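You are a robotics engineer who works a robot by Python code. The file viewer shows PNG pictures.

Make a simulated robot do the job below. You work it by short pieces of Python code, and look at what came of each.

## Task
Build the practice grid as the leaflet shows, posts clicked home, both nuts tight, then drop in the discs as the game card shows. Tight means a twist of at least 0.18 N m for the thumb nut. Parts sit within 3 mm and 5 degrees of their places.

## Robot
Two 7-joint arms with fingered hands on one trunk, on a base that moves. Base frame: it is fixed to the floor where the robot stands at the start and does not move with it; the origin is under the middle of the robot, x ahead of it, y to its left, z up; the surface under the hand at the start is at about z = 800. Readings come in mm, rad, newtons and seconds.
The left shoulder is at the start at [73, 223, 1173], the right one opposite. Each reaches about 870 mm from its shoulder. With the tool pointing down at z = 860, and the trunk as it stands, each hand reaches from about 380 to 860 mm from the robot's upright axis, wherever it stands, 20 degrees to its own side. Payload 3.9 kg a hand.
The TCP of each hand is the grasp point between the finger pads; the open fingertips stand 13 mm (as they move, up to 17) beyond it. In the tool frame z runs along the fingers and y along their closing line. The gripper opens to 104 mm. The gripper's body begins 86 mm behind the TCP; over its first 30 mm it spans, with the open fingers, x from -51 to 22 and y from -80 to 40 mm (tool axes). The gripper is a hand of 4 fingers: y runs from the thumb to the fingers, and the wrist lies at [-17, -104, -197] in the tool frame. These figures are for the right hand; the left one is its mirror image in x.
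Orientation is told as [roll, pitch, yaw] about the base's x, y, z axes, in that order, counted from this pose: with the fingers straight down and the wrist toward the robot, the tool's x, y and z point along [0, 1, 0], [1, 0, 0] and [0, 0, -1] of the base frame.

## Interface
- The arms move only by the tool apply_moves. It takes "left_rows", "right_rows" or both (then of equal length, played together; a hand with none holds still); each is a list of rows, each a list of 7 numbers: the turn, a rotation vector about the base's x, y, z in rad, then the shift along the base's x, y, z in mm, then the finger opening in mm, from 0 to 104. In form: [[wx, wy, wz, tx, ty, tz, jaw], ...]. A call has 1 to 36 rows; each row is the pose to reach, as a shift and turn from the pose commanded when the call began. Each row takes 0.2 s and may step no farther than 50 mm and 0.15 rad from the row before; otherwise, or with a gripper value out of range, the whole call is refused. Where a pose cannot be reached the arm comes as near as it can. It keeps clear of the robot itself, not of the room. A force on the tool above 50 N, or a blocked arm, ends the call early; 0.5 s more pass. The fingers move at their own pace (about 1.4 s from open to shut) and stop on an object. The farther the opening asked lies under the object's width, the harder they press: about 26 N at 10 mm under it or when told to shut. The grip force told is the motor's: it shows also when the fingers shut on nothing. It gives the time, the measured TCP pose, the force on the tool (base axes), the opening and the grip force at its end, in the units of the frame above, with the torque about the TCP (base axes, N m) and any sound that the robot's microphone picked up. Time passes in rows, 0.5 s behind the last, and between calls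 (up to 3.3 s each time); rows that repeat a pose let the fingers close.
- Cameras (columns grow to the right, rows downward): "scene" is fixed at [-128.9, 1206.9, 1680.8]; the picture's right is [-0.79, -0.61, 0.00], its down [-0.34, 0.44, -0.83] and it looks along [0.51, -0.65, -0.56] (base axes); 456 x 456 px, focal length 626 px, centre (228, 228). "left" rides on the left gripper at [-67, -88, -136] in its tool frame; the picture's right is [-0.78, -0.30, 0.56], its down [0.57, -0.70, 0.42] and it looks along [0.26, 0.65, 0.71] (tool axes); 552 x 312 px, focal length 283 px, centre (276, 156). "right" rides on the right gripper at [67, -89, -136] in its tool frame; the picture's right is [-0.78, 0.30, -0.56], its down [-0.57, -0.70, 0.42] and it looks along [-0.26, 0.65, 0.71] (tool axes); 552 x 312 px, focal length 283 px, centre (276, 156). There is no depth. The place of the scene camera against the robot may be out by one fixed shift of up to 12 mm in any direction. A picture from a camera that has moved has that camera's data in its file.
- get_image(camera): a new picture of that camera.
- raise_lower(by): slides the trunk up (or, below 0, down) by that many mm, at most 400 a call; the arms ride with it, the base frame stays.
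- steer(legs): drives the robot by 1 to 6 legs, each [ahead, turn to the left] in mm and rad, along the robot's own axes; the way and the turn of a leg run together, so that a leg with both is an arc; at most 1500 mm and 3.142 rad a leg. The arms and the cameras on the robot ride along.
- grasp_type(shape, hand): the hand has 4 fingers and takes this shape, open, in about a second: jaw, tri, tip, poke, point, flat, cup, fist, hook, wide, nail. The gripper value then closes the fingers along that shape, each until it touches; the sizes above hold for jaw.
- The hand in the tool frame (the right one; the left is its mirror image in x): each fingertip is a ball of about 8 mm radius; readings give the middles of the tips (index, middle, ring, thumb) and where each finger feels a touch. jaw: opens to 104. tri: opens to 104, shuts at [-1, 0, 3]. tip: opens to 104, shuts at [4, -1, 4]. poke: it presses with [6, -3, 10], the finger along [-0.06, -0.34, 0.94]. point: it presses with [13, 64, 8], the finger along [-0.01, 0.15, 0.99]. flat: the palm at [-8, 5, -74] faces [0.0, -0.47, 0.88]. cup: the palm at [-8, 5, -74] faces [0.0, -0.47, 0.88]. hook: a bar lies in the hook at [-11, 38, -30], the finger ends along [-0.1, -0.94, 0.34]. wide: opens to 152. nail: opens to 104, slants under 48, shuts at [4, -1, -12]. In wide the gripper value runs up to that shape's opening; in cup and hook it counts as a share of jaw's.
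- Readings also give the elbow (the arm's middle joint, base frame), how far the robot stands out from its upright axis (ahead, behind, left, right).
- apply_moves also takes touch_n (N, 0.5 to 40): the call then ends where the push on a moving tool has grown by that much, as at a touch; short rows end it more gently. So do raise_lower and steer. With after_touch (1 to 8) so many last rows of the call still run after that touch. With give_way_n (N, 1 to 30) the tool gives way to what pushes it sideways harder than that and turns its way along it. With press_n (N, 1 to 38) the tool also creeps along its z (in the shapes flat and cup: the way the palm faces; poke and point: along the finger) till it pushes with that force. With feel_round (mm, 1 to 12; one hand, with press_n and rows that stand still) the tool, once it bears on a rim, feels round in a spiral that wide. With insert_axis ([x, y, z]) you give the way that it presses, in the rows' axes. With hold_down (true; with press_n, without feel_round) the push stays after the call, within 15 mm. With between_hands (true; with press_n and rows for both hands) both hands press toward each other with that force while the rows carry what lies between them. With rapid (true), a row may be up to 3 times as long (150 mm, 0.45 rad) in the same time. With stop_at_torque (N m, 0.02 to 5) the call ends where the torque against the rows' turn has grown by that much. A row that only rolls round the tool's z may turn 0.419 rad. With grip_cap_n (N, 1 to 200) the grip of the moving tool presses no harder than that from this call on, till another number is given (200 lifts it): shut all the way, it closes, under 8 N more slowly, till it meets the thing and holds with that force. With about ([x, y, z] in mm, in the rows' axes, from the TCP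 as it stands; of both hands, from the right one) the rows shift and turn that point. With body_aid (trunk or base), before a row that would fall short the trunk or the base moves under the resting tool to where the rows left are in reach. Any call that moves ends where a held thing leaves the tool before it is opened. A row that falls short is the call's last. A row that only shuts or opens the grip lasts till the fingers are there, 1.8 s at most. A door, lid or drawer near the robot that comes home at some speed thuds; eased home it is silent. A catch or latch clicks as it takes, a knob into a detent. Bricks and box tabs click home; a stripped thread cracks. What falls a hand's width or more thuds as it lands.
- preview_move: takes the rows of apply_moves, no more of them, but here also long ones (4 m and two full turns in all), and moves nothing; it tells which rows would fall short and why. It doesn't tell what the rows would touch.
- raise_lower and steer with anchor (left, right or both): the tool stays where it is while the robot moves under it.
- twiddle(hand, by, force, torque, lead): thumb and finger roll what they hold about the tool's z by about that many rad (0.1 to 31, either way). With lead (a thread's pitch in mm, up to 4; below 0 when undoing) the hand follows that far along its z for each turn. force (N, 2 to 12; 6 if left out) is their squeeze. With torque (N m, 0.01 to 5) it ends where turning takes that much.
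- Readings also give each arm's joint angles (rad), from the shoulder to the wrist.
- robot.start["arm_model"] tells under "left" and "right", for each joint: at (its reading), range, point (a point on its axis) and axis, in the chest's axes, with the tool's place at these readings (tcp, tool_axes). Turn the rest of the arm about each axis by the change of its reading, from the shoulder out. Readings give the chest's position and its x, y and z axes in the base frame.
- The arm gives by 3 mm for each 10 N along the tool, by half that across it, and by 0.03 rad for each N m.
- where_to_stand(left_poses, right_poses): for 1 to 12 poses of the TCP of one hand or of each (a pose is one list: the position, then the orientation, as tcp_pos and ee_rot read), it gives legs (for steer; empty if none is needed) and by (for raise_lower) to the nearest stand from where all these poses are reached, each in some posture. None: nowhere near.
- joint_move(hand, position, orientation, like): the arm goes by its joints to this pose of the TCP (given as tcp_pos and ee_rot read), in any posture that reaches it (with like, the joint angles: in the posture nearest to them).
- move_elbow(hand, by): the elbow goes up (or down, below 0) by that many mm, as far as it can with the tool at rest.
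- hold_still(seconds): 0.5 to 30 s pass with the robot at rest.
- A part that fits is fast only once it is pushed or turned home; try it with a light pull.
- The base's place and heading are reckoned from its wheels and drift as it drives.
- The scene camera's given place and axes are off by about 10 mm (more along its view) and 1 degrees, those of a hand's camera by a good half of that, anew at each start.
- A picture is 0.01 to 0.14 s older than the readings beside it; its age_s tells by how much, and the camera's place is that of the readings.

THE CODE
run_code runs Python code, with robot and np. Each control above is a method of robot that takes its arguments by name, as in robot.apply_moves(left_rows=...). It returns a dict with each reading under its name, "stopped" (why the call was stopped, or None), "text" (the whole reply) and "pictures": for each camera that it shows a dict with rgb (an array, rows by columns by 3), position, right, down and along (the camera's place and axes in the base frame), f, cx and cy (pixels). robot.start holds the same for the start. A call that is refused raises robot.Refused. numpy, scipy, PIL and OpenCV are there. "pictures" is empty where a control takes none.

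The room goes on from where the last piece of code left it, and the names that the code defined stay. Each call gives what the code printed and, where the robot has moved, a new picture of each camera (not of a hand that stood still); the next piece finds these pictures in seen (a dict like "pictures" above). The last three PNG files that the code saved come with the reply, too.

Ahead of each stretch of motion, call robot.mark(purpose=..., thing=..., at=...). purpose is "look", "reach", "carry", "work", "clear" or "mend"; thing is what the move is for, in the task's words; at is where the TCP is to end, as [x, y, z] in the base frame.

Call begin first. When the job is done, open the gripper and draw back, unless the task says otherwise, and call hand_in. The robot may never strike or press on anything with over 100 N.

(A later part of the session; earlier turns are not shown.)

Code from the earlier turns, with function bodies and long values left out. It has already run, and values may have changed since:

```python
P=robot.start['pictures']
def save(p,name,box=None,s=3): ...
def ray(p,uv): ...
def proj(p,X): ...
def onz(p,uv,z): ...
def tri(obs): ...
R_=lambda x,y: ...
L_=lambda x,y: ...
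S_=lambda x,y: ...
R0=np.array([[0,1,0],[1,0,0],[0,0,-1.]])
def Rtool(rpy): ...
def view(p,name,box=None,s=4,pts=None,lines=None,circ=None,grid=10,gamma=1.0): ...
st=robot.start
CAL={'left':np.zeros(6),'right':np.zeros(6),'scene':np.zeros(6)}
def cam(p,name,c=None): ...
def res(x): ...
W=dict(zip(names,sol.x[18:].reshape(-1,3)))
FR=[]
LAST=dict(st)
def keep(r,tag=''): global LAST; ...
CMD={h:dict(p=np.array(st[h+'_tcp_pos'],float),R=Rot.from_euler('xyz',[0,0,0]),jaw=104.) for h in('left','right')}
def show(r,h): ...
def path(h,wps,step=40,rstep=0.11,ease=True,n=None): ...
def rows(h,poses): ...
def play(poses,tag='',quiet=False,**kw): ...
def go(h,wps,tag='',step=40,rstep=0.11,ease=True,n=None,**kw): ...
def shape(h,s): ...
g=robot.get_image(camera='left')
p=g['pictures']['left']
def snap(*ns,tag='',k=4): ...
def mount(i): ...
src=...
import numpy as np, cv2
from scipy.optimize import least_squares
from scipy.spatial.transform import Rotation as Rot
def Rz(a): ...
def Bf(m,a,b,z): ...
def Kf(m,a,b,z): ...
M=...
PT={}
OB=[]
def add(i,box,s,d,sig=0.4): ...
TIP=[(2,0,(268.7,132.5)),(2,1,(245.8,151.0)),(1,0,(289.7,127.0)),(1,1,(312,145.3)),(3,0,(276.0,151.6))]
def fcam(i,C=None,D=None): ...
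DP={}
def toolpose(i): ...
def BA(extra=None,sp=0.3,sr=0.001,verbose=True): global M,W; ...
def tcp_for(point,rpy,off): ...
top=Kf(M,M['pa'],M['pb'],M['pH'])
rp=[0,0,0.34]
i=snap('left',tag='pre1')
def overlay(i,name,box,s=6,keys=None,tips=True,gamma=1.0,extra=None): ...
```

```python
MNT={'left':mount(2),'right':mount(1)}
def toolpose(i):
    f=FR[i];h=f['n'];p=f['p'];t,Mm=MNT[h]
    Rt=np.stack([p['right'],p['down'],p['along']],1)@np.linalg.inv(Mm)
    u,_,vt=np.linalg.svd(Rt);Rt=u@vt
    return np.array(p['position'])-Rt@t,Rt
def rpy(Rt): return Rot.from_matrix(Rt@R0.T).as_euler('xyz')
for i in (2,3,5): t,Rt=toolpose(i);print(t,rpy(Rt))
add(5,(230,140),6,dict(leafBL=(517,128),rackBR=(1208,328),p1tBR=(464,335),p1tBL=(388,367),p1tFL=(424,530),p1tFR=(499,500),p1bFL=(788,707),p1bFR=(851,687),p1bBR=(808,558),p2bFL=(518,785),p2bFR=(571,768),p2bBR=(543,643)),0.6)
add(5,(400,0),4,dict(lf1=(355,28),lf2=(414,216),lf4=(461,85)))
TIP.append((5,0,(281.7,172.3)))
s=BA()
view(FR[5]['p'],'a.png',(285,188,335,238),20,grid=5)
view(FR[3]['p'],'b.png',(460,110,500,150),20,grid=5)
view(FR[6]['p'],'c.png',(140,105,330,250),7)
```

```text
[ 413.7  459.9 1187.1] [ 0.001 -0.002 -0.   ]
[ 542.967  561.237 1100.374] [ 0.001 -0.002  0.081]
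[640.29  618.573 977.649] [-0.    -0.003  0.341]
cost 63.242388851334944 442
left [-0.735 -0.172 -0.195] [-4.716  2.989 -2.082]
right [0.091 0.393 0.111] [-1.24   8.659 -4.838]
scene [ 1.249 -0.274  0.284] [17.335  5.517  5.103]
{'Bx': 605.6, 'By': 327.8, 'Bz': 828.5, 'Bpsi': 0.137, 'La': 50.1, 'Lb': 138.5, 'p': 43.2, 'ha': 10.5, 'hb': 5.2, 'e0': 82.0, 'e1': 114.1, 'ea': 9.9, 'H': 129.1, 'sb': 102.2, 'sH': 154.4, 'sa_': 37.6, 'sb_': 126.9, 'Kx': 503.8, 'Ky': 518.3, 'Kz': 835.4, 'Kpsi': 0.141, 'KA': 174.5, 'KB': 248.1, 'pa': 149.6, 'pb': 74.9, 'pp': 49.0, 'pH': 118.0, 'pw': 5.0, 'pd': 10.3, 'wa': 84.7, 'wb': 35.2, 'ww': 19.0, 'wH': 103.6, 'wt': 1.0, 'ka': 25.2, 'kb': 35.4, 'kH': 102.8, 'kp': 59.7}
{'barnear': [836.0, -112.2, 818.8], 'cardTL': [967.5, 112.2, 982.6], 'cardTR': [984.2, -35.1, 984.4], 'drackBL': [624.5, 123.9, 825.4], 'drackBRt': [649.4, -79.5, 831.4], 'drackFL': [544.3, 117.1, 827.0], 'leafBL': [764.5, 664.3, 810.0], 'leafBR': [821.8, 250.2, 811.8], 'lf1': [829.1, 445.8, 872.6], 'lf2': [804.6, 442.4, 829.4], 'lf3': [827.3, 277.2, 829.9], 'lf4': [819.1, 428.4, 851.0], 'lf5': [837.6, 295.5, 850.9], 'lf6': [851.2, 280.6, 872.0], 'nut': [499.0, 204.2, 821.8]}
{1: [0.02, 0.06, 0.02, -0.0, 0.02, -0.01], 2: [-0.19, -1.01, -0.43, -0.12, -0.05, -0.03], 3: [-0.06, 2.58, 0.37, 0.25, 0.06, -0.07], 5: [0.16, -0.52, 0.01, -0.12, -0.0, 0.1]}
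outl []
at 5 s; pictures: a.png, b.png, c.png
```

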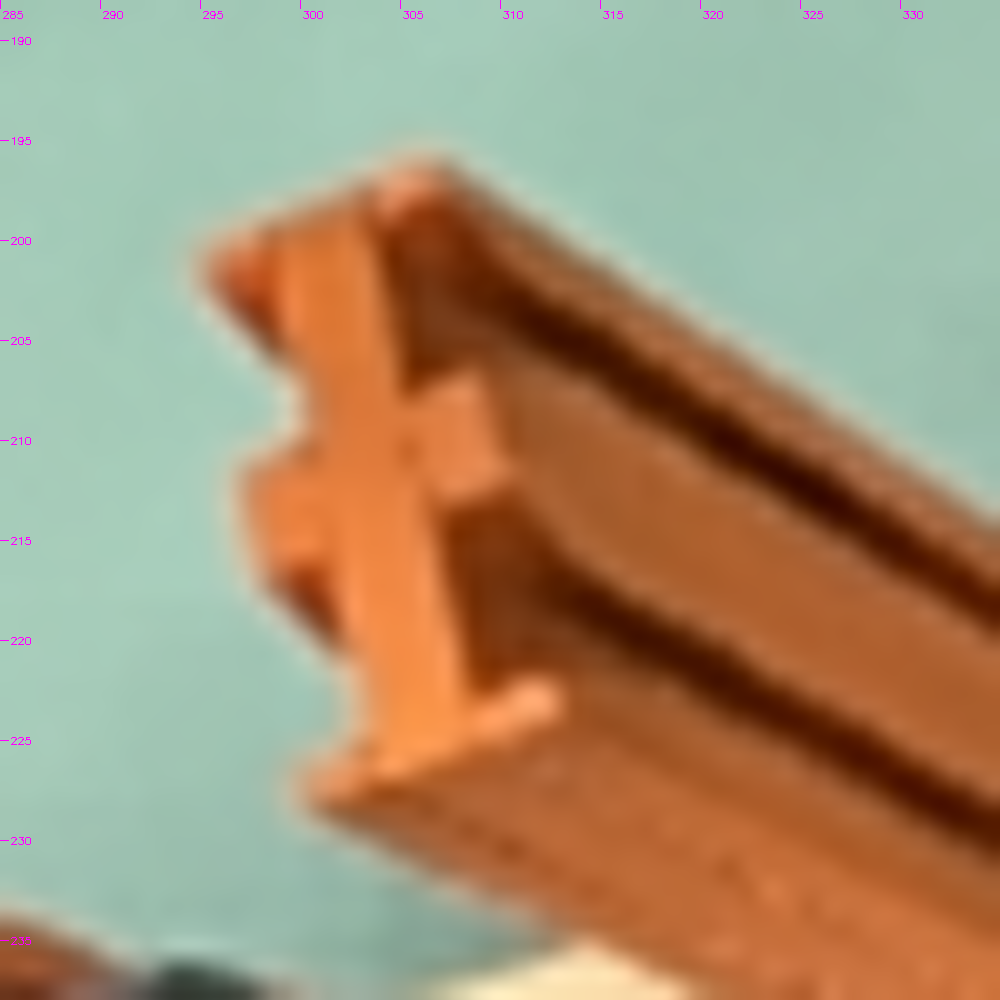

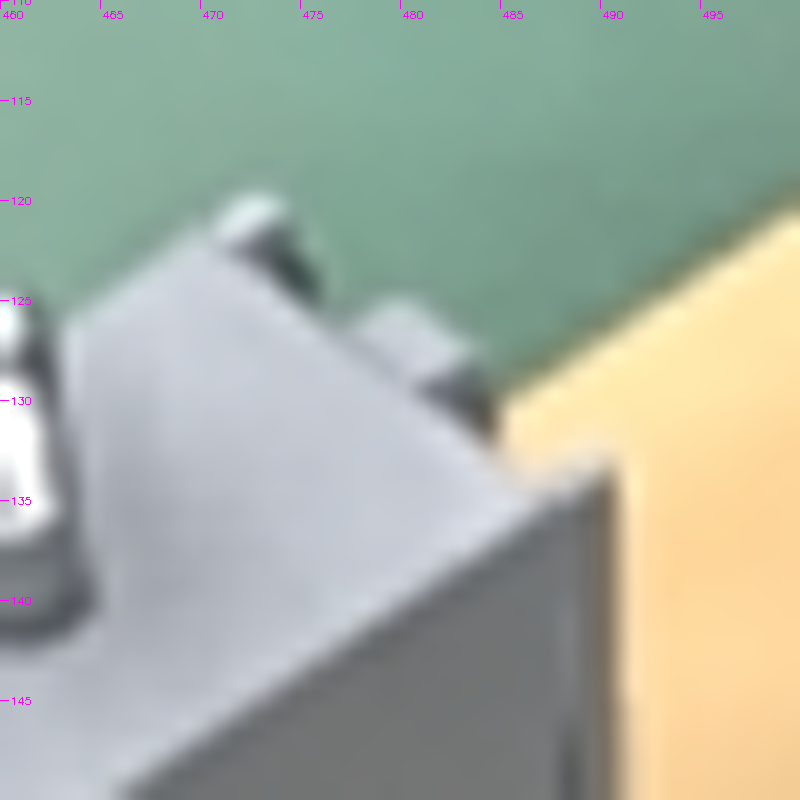

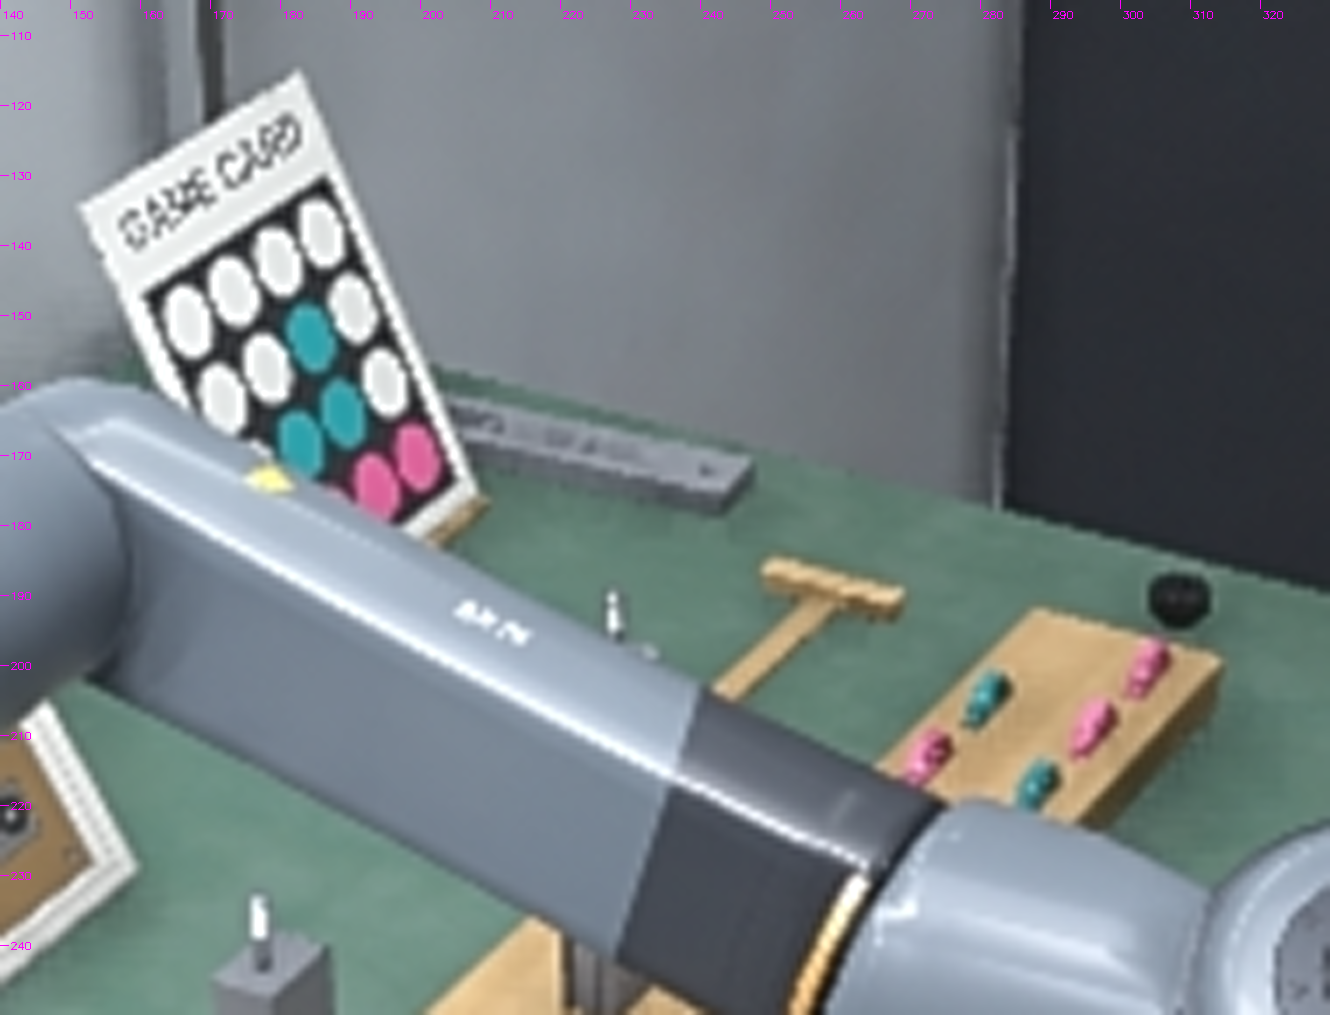

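```python
for i in (2,3,5):
    r=FR[i]['r'];print(r['robot x, y, heading'],r['chest position'],r['chest axes'],r['trunk travel left (down, up)'],r['right_tcp_pos'],r['right_ee_rot'],r['left_joint angles'])
def fk(h,q,r=None):
    am=st['arm_model'][h];T=np.eye(4)
    for k in range(7):
        ax=np.array(am['axis'][k]);ax/=np.linalg.norm(ax);pt=np.array(am['point'][k])
        Rk=Rot.from_rotvec(ax*(q[k]-am['at'][k])).as_matrix();Tk=np.eye(4);Tk[:3,:3]=Rk;Tk[:3,3]=pt-Rk@pt;T=T@Tk
    p=T[:3,:3]@am['tcp']+T[:3,3];Rt=T[:3,:3]@np.array(am['tool_axes']).T
    if r is not None:
        A=np.array(r['chest axes']).T;p=A@p+r['chest position'];Rt=A@Rt
    return p,Rt
for i in (2,3,5):
    r=FR[i]['r'];p,Rt=fk('left',r['left_joint angles'],r);print(p,rpy(Rt),r['left_tcp_pos'])
print(robot.get_image(camera='right')['pictures']['right']['position'],P['right']['position'])
print(robot.preview_move(left_rows=[[0,0,0,0,0,-30,38]])['text'])
```

```text
[1.5, 0.1, 0.0] [1.3, 0.8, 1171.9] [[1.0, 0.0, -0.0002], [0.0, 1.0, -0.0002], [0.0002, 0.0002, 1.0]] [-625.0, 315.0] [488.7, 69.0, 1166.8] [0.001, 0.001, 0.001] [0.168, 1.169, 0.77, 2.155, 1.368, -1.974, 0.34]
[1.5, 0.1, 0.0] [-0.3, -0.2, 1172.3] [[1.0, 0.0, -0.0002], [0.0, 1.0, -0.0002], [0.0002, 0.0002, 1.0]] [-625.0, 315.0] [488.9, 69.2, 1166.7] [0.001, 0.001, 0.001] [0.248, 1.332, 0.286, 1.646, 1.258, -1.464, 0.14]
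[1.5, 0.1, 0.0] [-0.3, -0.1, 1172.3] [[1.0, 0.0, -0.0001], [0.0, 1.0, -0.0002], [0.0001, 0.0002, 1.0]] [-625.0, 315.0] [488.8, 69.3, 1166.7] [0.001, 0.001, 0.001] [0.614, 1.126, -0.178, 1.138, 0.956, -1.178, 0.209]
[ 413.512  459.571 1187.025] [0.    0.    0.001] [413.7, 459.9, 1187.1]
[ 542.866  558.31  1099.446] [-0.     0.     0.077] [542.5, 560.5, 1099.7]
[641.397 616.476 975.827] [0.001 0.002 0.339] [642.5, 617.5, 976.9]
[ 398.5  137.9 1301.8] [ 398.3  137.6 1301.9]
every row is in reach
left fingertips at the last pose, as now bent (base frame): [[666.0, 617.0, 944.0], [636.0, 628.0, 995.0], [626.0, 644.0, 1003.0], [617.0, 610.0, 945.0]]
at 5 s; pictures: scene
```

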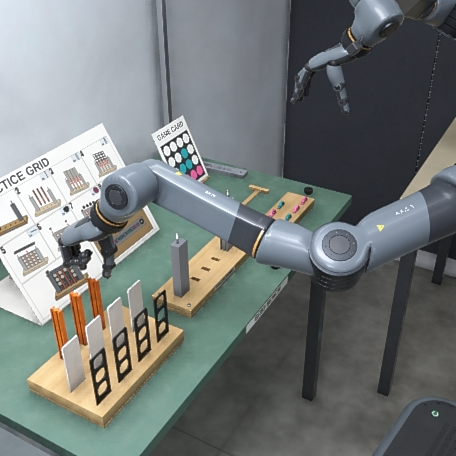

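```python
OFF={'left':np.array([-1.8,-0.3,-0.3]),'right':np.zeros(3)}
def implied(i):
    f=FR[i];h=f['n'];p=f['p'];t,Mm=MNT[h]
    Rt=np.stack([p['right'],p['down'],p['along']],1)@np.linalg.inv(Mm)
    u,_,vt=np.linalg.svd(Rt);Rt=u@vt
    return np.array(p['position'])-Rt@t,Rt
def setpose(i,cp,cR,w=2.):
    f=FR[i];h=f['n'];a,Ra=implied(i);b=np.array(f['r'][h+'_tcp_pos']);Rb=Rtool(f['r'][h+'_ee_rot'])
    f['cmd']=(np.array(cp,float),cR)
    f['tp']=(a+b+w*(np.array(cp)+OFF[h]))/(2+w)
    f['Rt']=Rot.from_matrix([Ra,Rb,cR.as_matrix()@R0]).mean([1,1,w]).as_matrix()
E=lambda *a:Rot.from_euler('xyz',a)
setpose(2,st['left_tcp_pos'],E(0,0,0));setpose(1,st['right_tcp_pos'],E(0,0,0));setpose(3,[545,560,1100],E(0,0,.08));setpose(5,CMD['left']['p'],CMD['left']['R'])
def toolpose(i,D=None):
    f=FR[i];d=(DP if D is None else D).get(i,np.zeros(6))
    return f['tp']+d[3:],Rot.from_rotvec(d[:3]).as_matrix()@f['Rt']
def tcam(h,C=None,tp=np.zeros(3),Rt=np.eye(3)):
    c=(CAL if C is None else C)[h];t,Mm=MNT[h]
    M2=Rt@Mm@Rot.from_rotvec(c[:3]).as_matrix()
    return dict(position=tp+Rt@(t+Mm@c[3:6]),right=M2[:,0],down=M2[:,1],along=M2[:,2],f=283.4,cx=276.,cy=156.)
def fcam(i,C=None,D=None):
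    f=FR[i]
    if f['n']=='scene': return cam(f['p'],'scene',(CAL if C is None else C)['scene'])
    tp,Rt=toolpose(i,D);return tcam(f['n'],C,tp,Rt)
_snap=snap
def snap(*ns,tag='',k=6,w=2.):
    o=_snap(*ns,tag=tag,k=k)
    for i in np.atleast_1d(o):
        h=FR[i]['n']
        if h!='scene': setpose(i,CMD[h]['p'],CMD[h]['R'],w)
    return o
DP.clear()
s=BA(sp=0.6,sr=0.002)
top=Kf(M,M['pa'],M['pb'],M['pH']);tp,Rt=toolpose(5);print(top,tp,rpy(Rt),'post top in tool',Rt.T@(top-tp))
```

```text
cost 57.00589835622462 442
left [-0.652 -0.278 -0.218] [-4.561  3.429 -0.73 ]
right [0.067 0.375 0.086] [-1.074  8.593 -3.965]
scene [ 1.286 -0.257  0.314] [15.98   7.753  2.401]
{'Bx': 607.0, 'By': 327.8, 'Bz': 826.2, 'Bpsi': 0.137, 'La': 50.2, 'Lb': 139.0, 'p': 43.4, 'ha': 10.5, 'hb': 5.2, 'e0': 82.2, 'e1': 114.4, 'ea': 10.0, 'H': 129.4, 'sb': 102.5, 'sH': 154.7, 'sa_': 37.7, 'sb_': 127.3, 'Kx': 505.0, 'Ky': 519.0, 'Kz': 832.9, 'Kpsi': 0.14, 'KA': 175.2, 'KB': 248.9, 'pa': 150.5, 'pb': 75.2, 'pp': 49.2, 'pH': 118.2, 'pw': 5.0, 'pd': 10.3, 'wa': 85.0, 'wb': 35.3, 'ww': 19.0, 'wH': 103.9, 'wt': 1.0, 'ka': 25.3, 'kb': 35.5, 'kH': 103.0, 'kp': 59.9}
{'barnear': [838.0, -113.7, 816.7], 'cardTL': [969.7, 111.5, 981.1], 'cardTR': [986.4, -36.2, 983.0], 'drackBL': [626.0, 123.3, 823.0], 'drackBRt': [650.9, -80.9, 829.1], 'drackFL': [545.5, 116.4, 824.6], 'leafBL': [766.8, 665.4, 807.6], 'leafBR': [823.7, 249.9, 809.6], 'lf1': [831.2, 446.1, 870.5], 'lf2': [806.8, 442.7, 827.1], 'lf3': [829.2, 277.0, 827.7], 'lf4': [821.2, 428.6, 848.8], 'lf5': [839.5, 295.3, 848.9], 'lf6': [853.4, 280.5, 870.0], 'nut': [500.0, 203.8, 819.4]}
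{1: [-0.09, -0.34, -0.03, -0.09, -0.02, -0.01], 2: [0.45, -0.44, 0.74, 0.26, -0.07, 0.3], 3: [-0.6, 0.86, -0.47, -0.13, 0.08, 0.0], 5: [0.2, -0.26, 0.05, -0.16, -0.0, -0.28]}
outl []
[643.442 614.582 951.08 ] [641.518 618.632 977.255] [-0.    -0.001  0.34 ] post top in tool [-4.453  0.432 26.177]
at 5 s; pictures: none, as the robot has not moved
```

```python
def cmd_for(i,true_p):
    """command that brings the TCP to true_p, given frame i's estimate"""
    tp,Rt=toolpose(i);return np.asarray(true_p)-(tp-FR[i]['cmd'][0])
def hold(h,jaw,n=1,**kw):
    c=CMD[h];return play({h:[(c['p'],c['R'],jaw)]*n},**kw)
rpP=[0,-0.04,0.37];offP=np.array([-4.1,-2,3.5])
tg=cmd_for(5,tcp_for(top+[0,0,-15],rpP,offP));print(tg)
robot.mark(purpose='reach',thing='first post',at=tg.tolist())
ps=path('left',[(tg,rpP,34)],step=20)
ps+=[(ps[-1][0],ps[-1][1],8)]*2
r=play({'left':ps})
i=snap('left',tag='grip1')
overlay(i,'a.png',(230,140,450,312),6,[k for k in PT if k[:2] in('p1','p2','w1','ra')])
```

```text
[645.936 619.976 940.498]
{'t': 7.3, 'stopped': None, 'left_tcp_pos': [645.4, 616.8, 939.2], 'left_ee_rot': [0.002, -0.036, 0.369], 'left_force': [0.0, -0.5, 0.0], 'left_mean force': [0.2, -0.19, -0.09], 'left_torque': [-0.01, -0.02, 0.09], 'left_opening': 17.8, 'left_gripper_force': 25.4, 'left_fingertips': [[-8.1, 15.0, 2.6], [10.4, -4.0, -53.8], [30.1, -5.5, -61.1], [2.1, -14.1, 1.7]], 'left_touch': [[-6.2, 9.7, 3.0], None, None, [1.1, -8.7, 2.4]], 'left_elbow': [210.8, 462.7, 1078.4]}
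left joints allow a turn about the tool's z of: [0.698, -1.396]
cmd [645.936 619.976 940.498] pics []
frames {'left': 7}
at 7 s; pictures: scene, left, a.png
```

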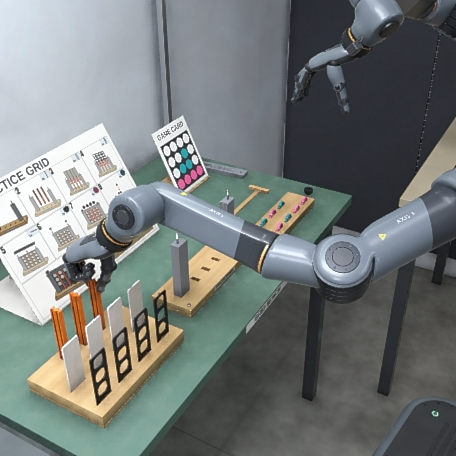

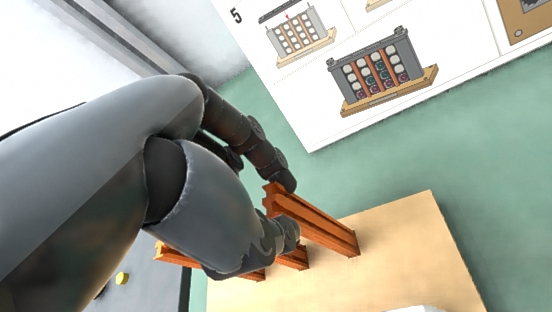

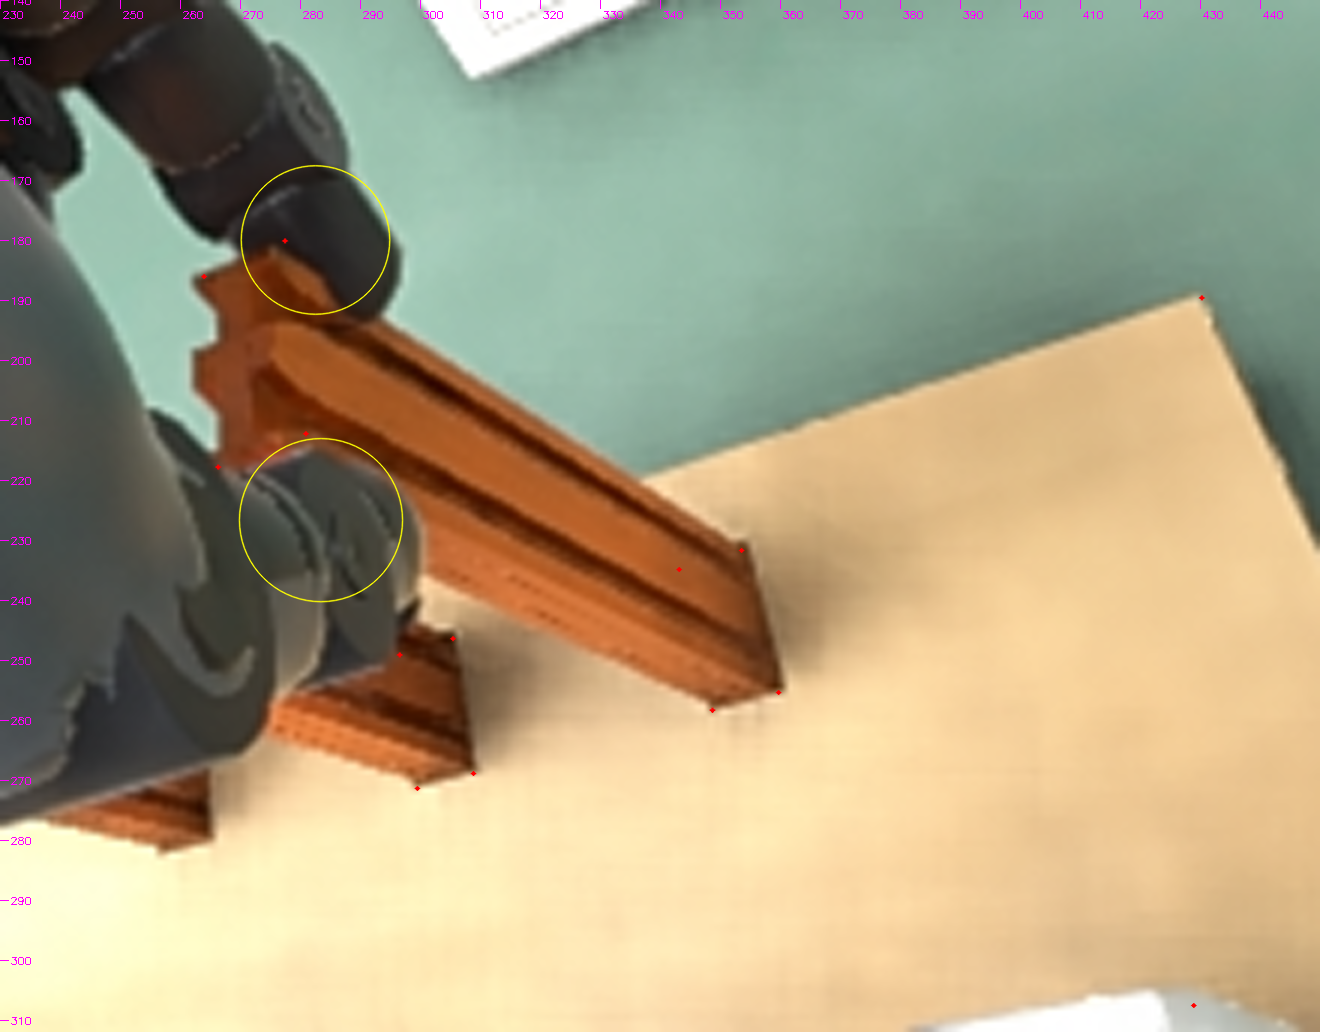

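```python
add(7,(230,140),6,dict(leafBL=(472,79),rackBR=(1201,293),p1bFL=(711,708),p1bFR=(784,689),p1bBR=(748,541),p2bFL=(415,785),p2bFR=(476,769),p2bBR=(456,633),p3bFL=(160,852),p3bFR=(215,838)),0.6)
c=CMD['left']
robot.mark(purpose='carry',thing='first post',at=[615,290,940])
r=go('left',[(c['p']+[0,0,50],None,8)],step=13)
i=snap('left',tag='lift1');snap('scene')
overlay(i,'a.png',(230,140,450,312),6,[k for k in PT if k[:3] in('p1b','p2b','w1t','rac')])
```

```text
{'t': 8.9, 'stopped': None, 'left_tcp_pos': [645.9, 619.8, 991.8], 'left_ee_rot': [0.003, -0.036, 0.365], 'left_force': [-0.7, -0.2, -0.3], 'left_torque': [0.0, 0.02, 0.02], 'left_opening': 16.8, 'left_gripper_force': 22.4, 'left_fingertips': [[-8.1, 15.0, 2.6], [11.1, -1.4, -57.6], [30.3, -5.1, -64.4], [0.7, -15.0, 1.6]], 'left_touch': [[-6.6, 9.8, 3.2], None, None, [-0.4, -9.0, 1.3]], 'left_elbow': [217.6, 468.4, 1100.1]}
left joints allow a turn about the tool's z of: [0.698, -1.396]
cmd [645.936 619.976 990.498] pics []
frames {'left': 8}
frames {'scene': 9}
at 9 s; pictures: scene, left, a.png
```

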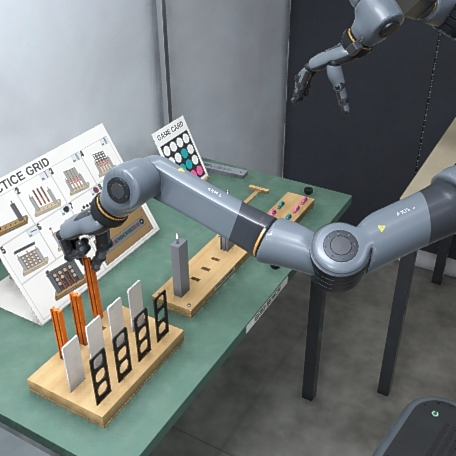

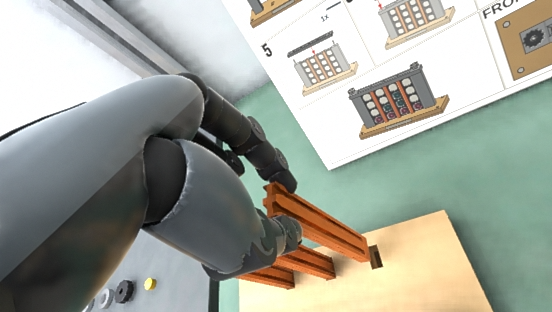

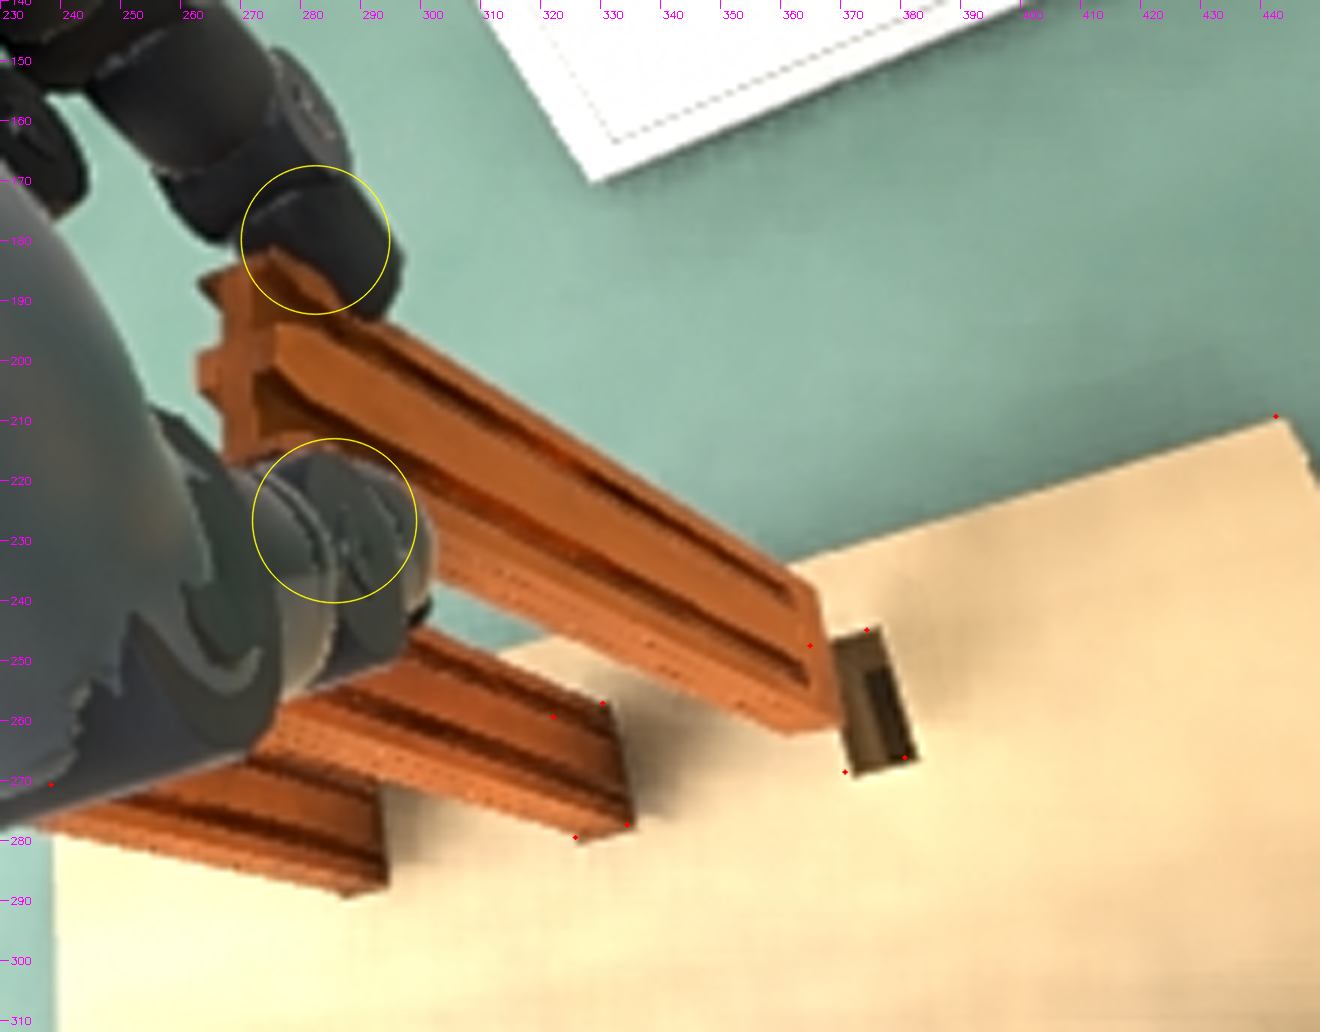

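```python
add(8,(230,140),6,dict(leafBL=(593,185),rackBR=(1284,415),p2bFL=(579,845),p2bFR=(637,829),p2bBR=(612,703),p3bFL=(343,898),p3bFR=(391,886)),0.6)
view(FR[8]['p'],'a.png',(340,222,395,277),18,grid=5)
view(FR[9]['p'],'b.png',(50,225,130,345),10,grid=10)
s=BA(sp=0.6,sr=0.002)
```

```text
cost 64.61383530077092 488
left [-0.629 -0.259 -0.169] [-4.795  3.495 -0.835]
right [0.028 0.378 0.119] [-1.166  8.53  -4.379]
scene [ 1.271 -0.209  0.348] [15.089  7.171  2.893]
{'Bx': 606.6, 'By': 327.8, 'Bz': 826.7, 'Bpsi': 0.136, 'La': 50.2, 'Lb': 138.9, 'p': 43.4, 'ha': 10.5, 'hb': 5.2, 'e0': 82.2, 'e1': 114.4, 'ea': 10.0, 'H': 129.3, 'sb': 102.4, 'sH': 154.7, 'sa_': 37.7, 'sb_': 127.2, 'Kx': 504.9, 'Ky': 519.1, 'Kz': 833.4, 'Kpsi': 0.139, 'KA': 175.2, 'KB': 248.7, 'pa': 150.3, 'pb': 75.0, 'pp': 49.3, 'pH': 118.2, 'pw': 5.2, 'pd': 10.4, 'wa': 84.9, 'wb': 35.2, 'ww': 19.0, 'wH': 103.8, 'wt': 1.0, 'ka': 25.3, 'kb': 35.4, 'kH': 103.0, 'kp': 59.8}
{'barnear': [837.1, -113.7, 817.1], 'cardTL': [968.9, 111.3, 981.5], 'cardTR': [985.3, -36.3, 983.3], 'drackBL': [625.4, 123.4, 823.5], 'drackBRt': [650.2, -80.8, 829.4], 'drackFL': [545.0, 116.6, 825.0], 'leafBL': [766.5, 665.0, 808.3], 'leafBR': [823.1, 249.7, 810.1], 'lf1': [830.8, 445.8, 870.9], 'lf2': [806.3, 442.5, 827.6], 'lf3': [828.6, 276.9, 828.2], 'lf4': [820.8, 428.4, 849.3], 'lf5': [839.0, 295.1, 849.3], 'lf6': [852.8, 280.3, 870.4], 'nut': [499.6, 204.0, 819.8]}
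{1: [-0.08, -0.33, -0.06, -0.1, -0.02, -0.0], 2: [0.41, -0.27, 0.73, 0.31, -0.11, 0.36], 3: [-0.85, 0.86, -0.52, -0.1, -0.08, -0.02], 5: [-0.03, -0.33, 0.27, -0.17, -0.34, -0.26], 7: [-0.39, 0.57, 0.26, -0.49, 0.01, -0.17], 8: [0.99, -0.55, -0.43, 0.33, 0.56, 0.13]}
outl [(3, 'p2tFL', [-1.4, 0.9])]
at 9 s; pictures: a.png, b.png
```

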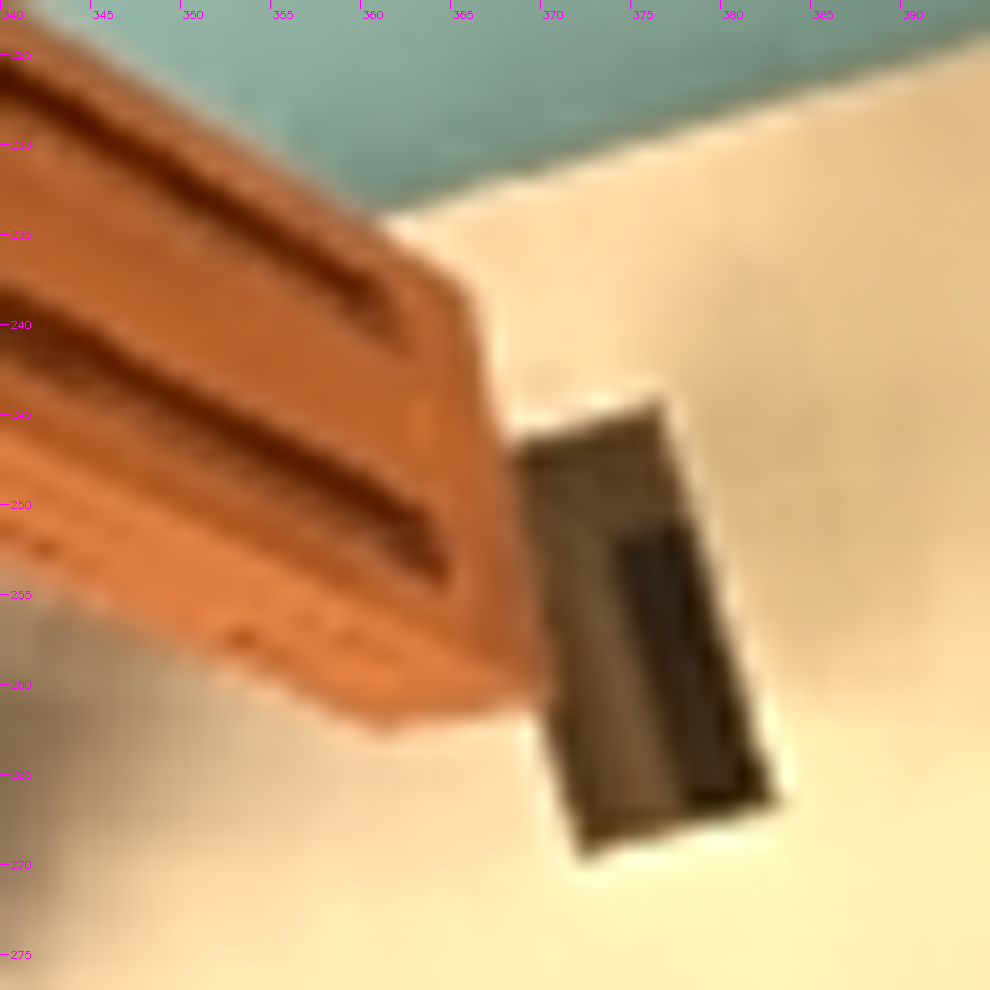

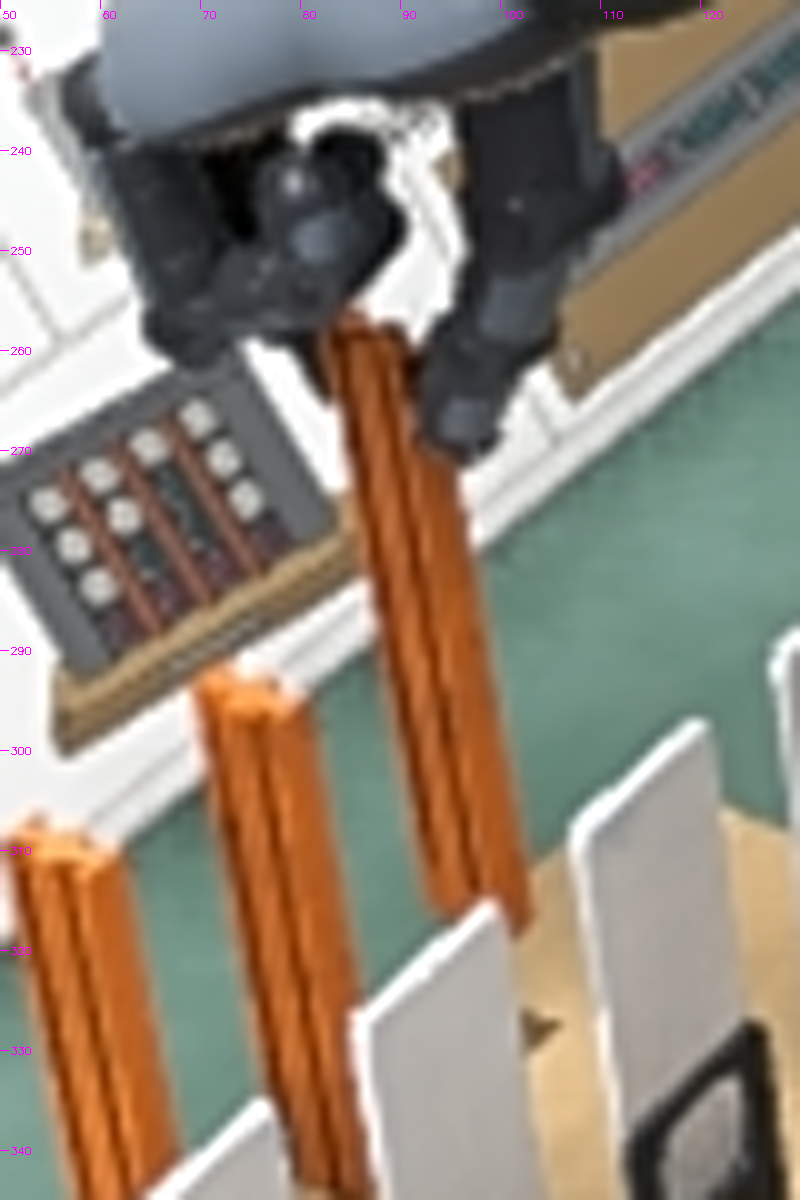

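```python
c8=fcam(8)
for d in (20,22,24,26,28,30):
    print(d,proj(c8,Kf(M,M['pa']+10.5,M['pb']+5.2,-d)))
print([proj(c8,Kf(M,M['pa']+a*10.5,M['pb']+b*5.2,0)) for a,b in((1,1),(1,-1),(-1,-1),(-1,1))])
# post pose in tool at grasp
tp,Rt=toolpose(7);top=Kf(M,M['pa'],M['pb'],M['pH'])
t0=Rt.T@(top-tp);Rp0=Rt.T@Rz(M['Kpsi']);print(t0,Rp0)
def fitheld(obs,t0,Rp0,st_=(1,1,1),sr_=(.05,.05,.1),L=None,pts=None):
    """obs: (frame, local point fn(L) or array, uv, sigma). pose in the tool frame of hand frame i0"""
    def un(x): return t0+Rp0@x[:3],Rp0@Rot.from_rotvec(x[3:6]).as_matrix()
    def res(x):
        t,R=un(x);r=[x[:3]/st_,x[3:6]/sr_]
        for (i,ih),X,uv,sg in obs:
            tp,Rt=toolpose(ih);r.append((proj(fcam(i),tp+Rt@(t+R@np.array(X,float)))-uv)/sg)
        return np.concatenate(r)
    s=least_squares(res,np.zeros(6),x_scale='jac');print('held fit',s.x[:3],np.degrees(s.x[3:]),'res',np.round(s.fun[6:],1))
    return un(s.x)
for L in (138,140,142,144,146):
    obs=[((8,8),(10,-5,-L),(366.0,238.0),.4),((8,8),(-10,-5,-L),(370.6,260.7),.4),((8,8),(-10,5,-L),(361.3,262.8),.4),((8,8),(10,5,0),(262.8,187.2),.6),((8,8),(10,-5,0),(275.6,180.9),.6),((9,8),(-10,-5,-L),(103.3,317.3),.6)]
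    print(L);t,R=fitheld(obs,t0,Rp0)
```

```text
20 [372.626 251.909]
22 [373.255 252.301]
24 [373.878 252.69 ]
26 [374.495 253.075]
28 [375.107 253.456]
30 [375.713 253.835]
[array([366.007, 247.778]), array([375.892, 245.037]), array([382.442, 266.774]), array([372.008, 269.294])]
[ -3.819  -1.923 -12.131] [[-0.229  0.973  0.001]
 [ 0.973  0.229  0.038]
 [ 0.037  0.01  -0.999]]
138
held fit [ 0.02   2.124 -0.793] [-1.918  0.709 -1.7  ] res [-0.6  0.4  1.6 -0.6 -1.8  0.3  0.2 -0.5  0.8  0.5  0.9 -2.8]
140
held fit [-0.284  1.835 -0.336] [-1.593  0.402 -1.693] res [-0.6  0.6  1.7 -0.6 -1.6  0.1  0.  -0.6  0.7  0.5  0.6 -1.7]
142
held fit [-0.59   1.545  0.121] [-1.279  0.103 -1.682] res [-0.6  0.8  1.8 -0.7 -1.4 -0.  -0.2 -0.7  0.7  0.4  0.2 -0.5]
144
held fit [-0.897  1.255  0.577] [-0.974 -0.187 -1.668] res [-0.5  1.   1.9 -0.8 -1.2 -0.2 -0.4 -0.8  0.7  0.3 -0.2  0.6]
146
held fit [-1.204  0.963  1.032] [-0.677 -0.468 -1.651] res [-0.5  1.1  2.  -0.9 -1.  -0.3 -0.6 -0.8  0.6  0.3 -0.5  1.7]
at 9 s; pictures: none, as the robot has not moved
```

```python
Lp=142.5
obs=[((8,8),(10,-5,-Lp),(366.0,238.0),.4),((8,8),(-10,-5,-Lp),(370.6,260.7),.4),((8,8),(-10,5,-Lp),(361.3,262.8),.4),((8,8),(10,5,0),(262.8,187.2),.6),((8,8),(10,-5,0),(275.6,180.9),.6),((9,8),(-10,-5,-Lp),(103.3,317.3),.6)]
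HELD=fitheld(obs,t0,Rp0,sr_=(.03,.03,.1))
def tool_for(held,local,world,Rw):
    t,R=held;Rt=Rw@R.T;tp=np.asarray(world,float)-Rt@(t+R@np.asarray(local,float))
    return tp,Rot.from_matrix(Rt@R0.T)
def wp_part(h,held,local,world,Rw,jaw=None):
    tp,Rr=tool_for(held,local,world,Rw);return (tp-OFF[h],Rr,jaw)
RB=Rz(M['Bpsi'])
w=[wp_part('left',HELD,(0,0,-Lp),Bf(M,*x),RB) for x in((40,130,52),(30,40,48),(4,-36,28),(0,-M['p'],12))]
print([(a,b.as_euler('xyz')) for a,b,c in w])
ps=path('left',w,step=36)
print(robot.preview_move(left_rows=rows('left',ps))['text'])
robot.mark(purpose='carry',thing='first post',at=w[-1][0].tolist())
r=play({'left':ps})
i,j,k=snap('left','right','scene',tag='over h1')
def boxlines(c,T,Rw,ha,hb,z0,z1,col=(255,0,0)):
    V=lambda a,b,z:proj(c,T+Rw@np.array([a,b,z],float));L=[]
    cs=[(ha,hb),(ha,-hb),(-ha,-hb),(-ha,hb)]
    for q in range(4):
        a,b=cs[q];a2,b2=cs[(q+1)%4]
        L+=[(V(a,b,z0),V(a2,b2,z0),col),(V(a,b,z1),V(a2,b2,z1),col),(V(a,b,z0),V(a,b,z1),col)]
    return L
def heldw(ih,held):
    tp,Rt=toolpose(ih);return tp+Rt@held[0],Rt@held[1]
keysB=[k for k in PT if k[:2] in('ba','sc','eL','eR','st','h1','h2','h3') and len(k)>2]
overlay(i,'a.png',(230,110,552,312),4,keysB)
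overlay(i,'b.png',(340,222,400,282),16,keysB+[],extra=None)
overlay(j,'c.png',(0,40,180,220),7,keysB,tips=False,extra=boxlines(fcam(j),*heldw(i,HELD),10,5,0,-Lp))
```

```text
held fit [-0.678  1.452  0.248] [-1.192  0.027 -1.654] res [-0.6  0.8  1.8 -0.8 -1.4 -0.  -0.2 -0.7  0.7  0.4  0.1 -0.2]
[(array([ 631.968,  465.746, 1009.24 ]), array([ 0.021, -0.044,  0.395])), (array([ 634.287,  375.222, 1005.24 ]), array([ 0.021, -0.044,  0.395])), (array([618.852, 296.394, 985.24 ]), array([ 0.021, -0.044,  0.395])), (array([615.889, 288.561, 969.24 ]), array([ 0.021, -0.044,  0.395]))]
every row is in reach
left fingertips at the last pose, as now bent (base frame): [[631.0, 286.0, 967.0], [607.0, 295.0, 1028.0], [596.0, 311.0, 1034.0], [600.0, 284.0, 967.0]]
{'t': 11.7, 'stopped': None, 'left_tcp_pos': [616.0, 289.7, 966.5], 'left_ee_rot': [0.025, -0.045, 0.393], 'left_force': [-0.1, 0.4, -0.8], 'left_torque': [0.02, -0.01, -0.01], 'left_opening': 16.7, 'left_gripper_force': 22.6, 'left_fingertips': [[-8.1, 15.0, 2.6], [11.1, -1.4, -57.6], [30.3, -5.1, -64.4], [0.5, -15.1, 1.9]], 'left_touch': [[-7.2, 9.7, 3.3], None, None, [-1.3, -9.9, 1.9]], 'left_elbow': [229.5, 427.6, 1034.0]}
left joints allow a turn about the tool's z of: [3.84, -0.698]
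cmd [615.889 288.561 969.24 ] pics []
frames {'left': 10, 'right': 11, 'scene': 12}
at 12 s; pictures: scene, left, a.png, b.png, c.png
```

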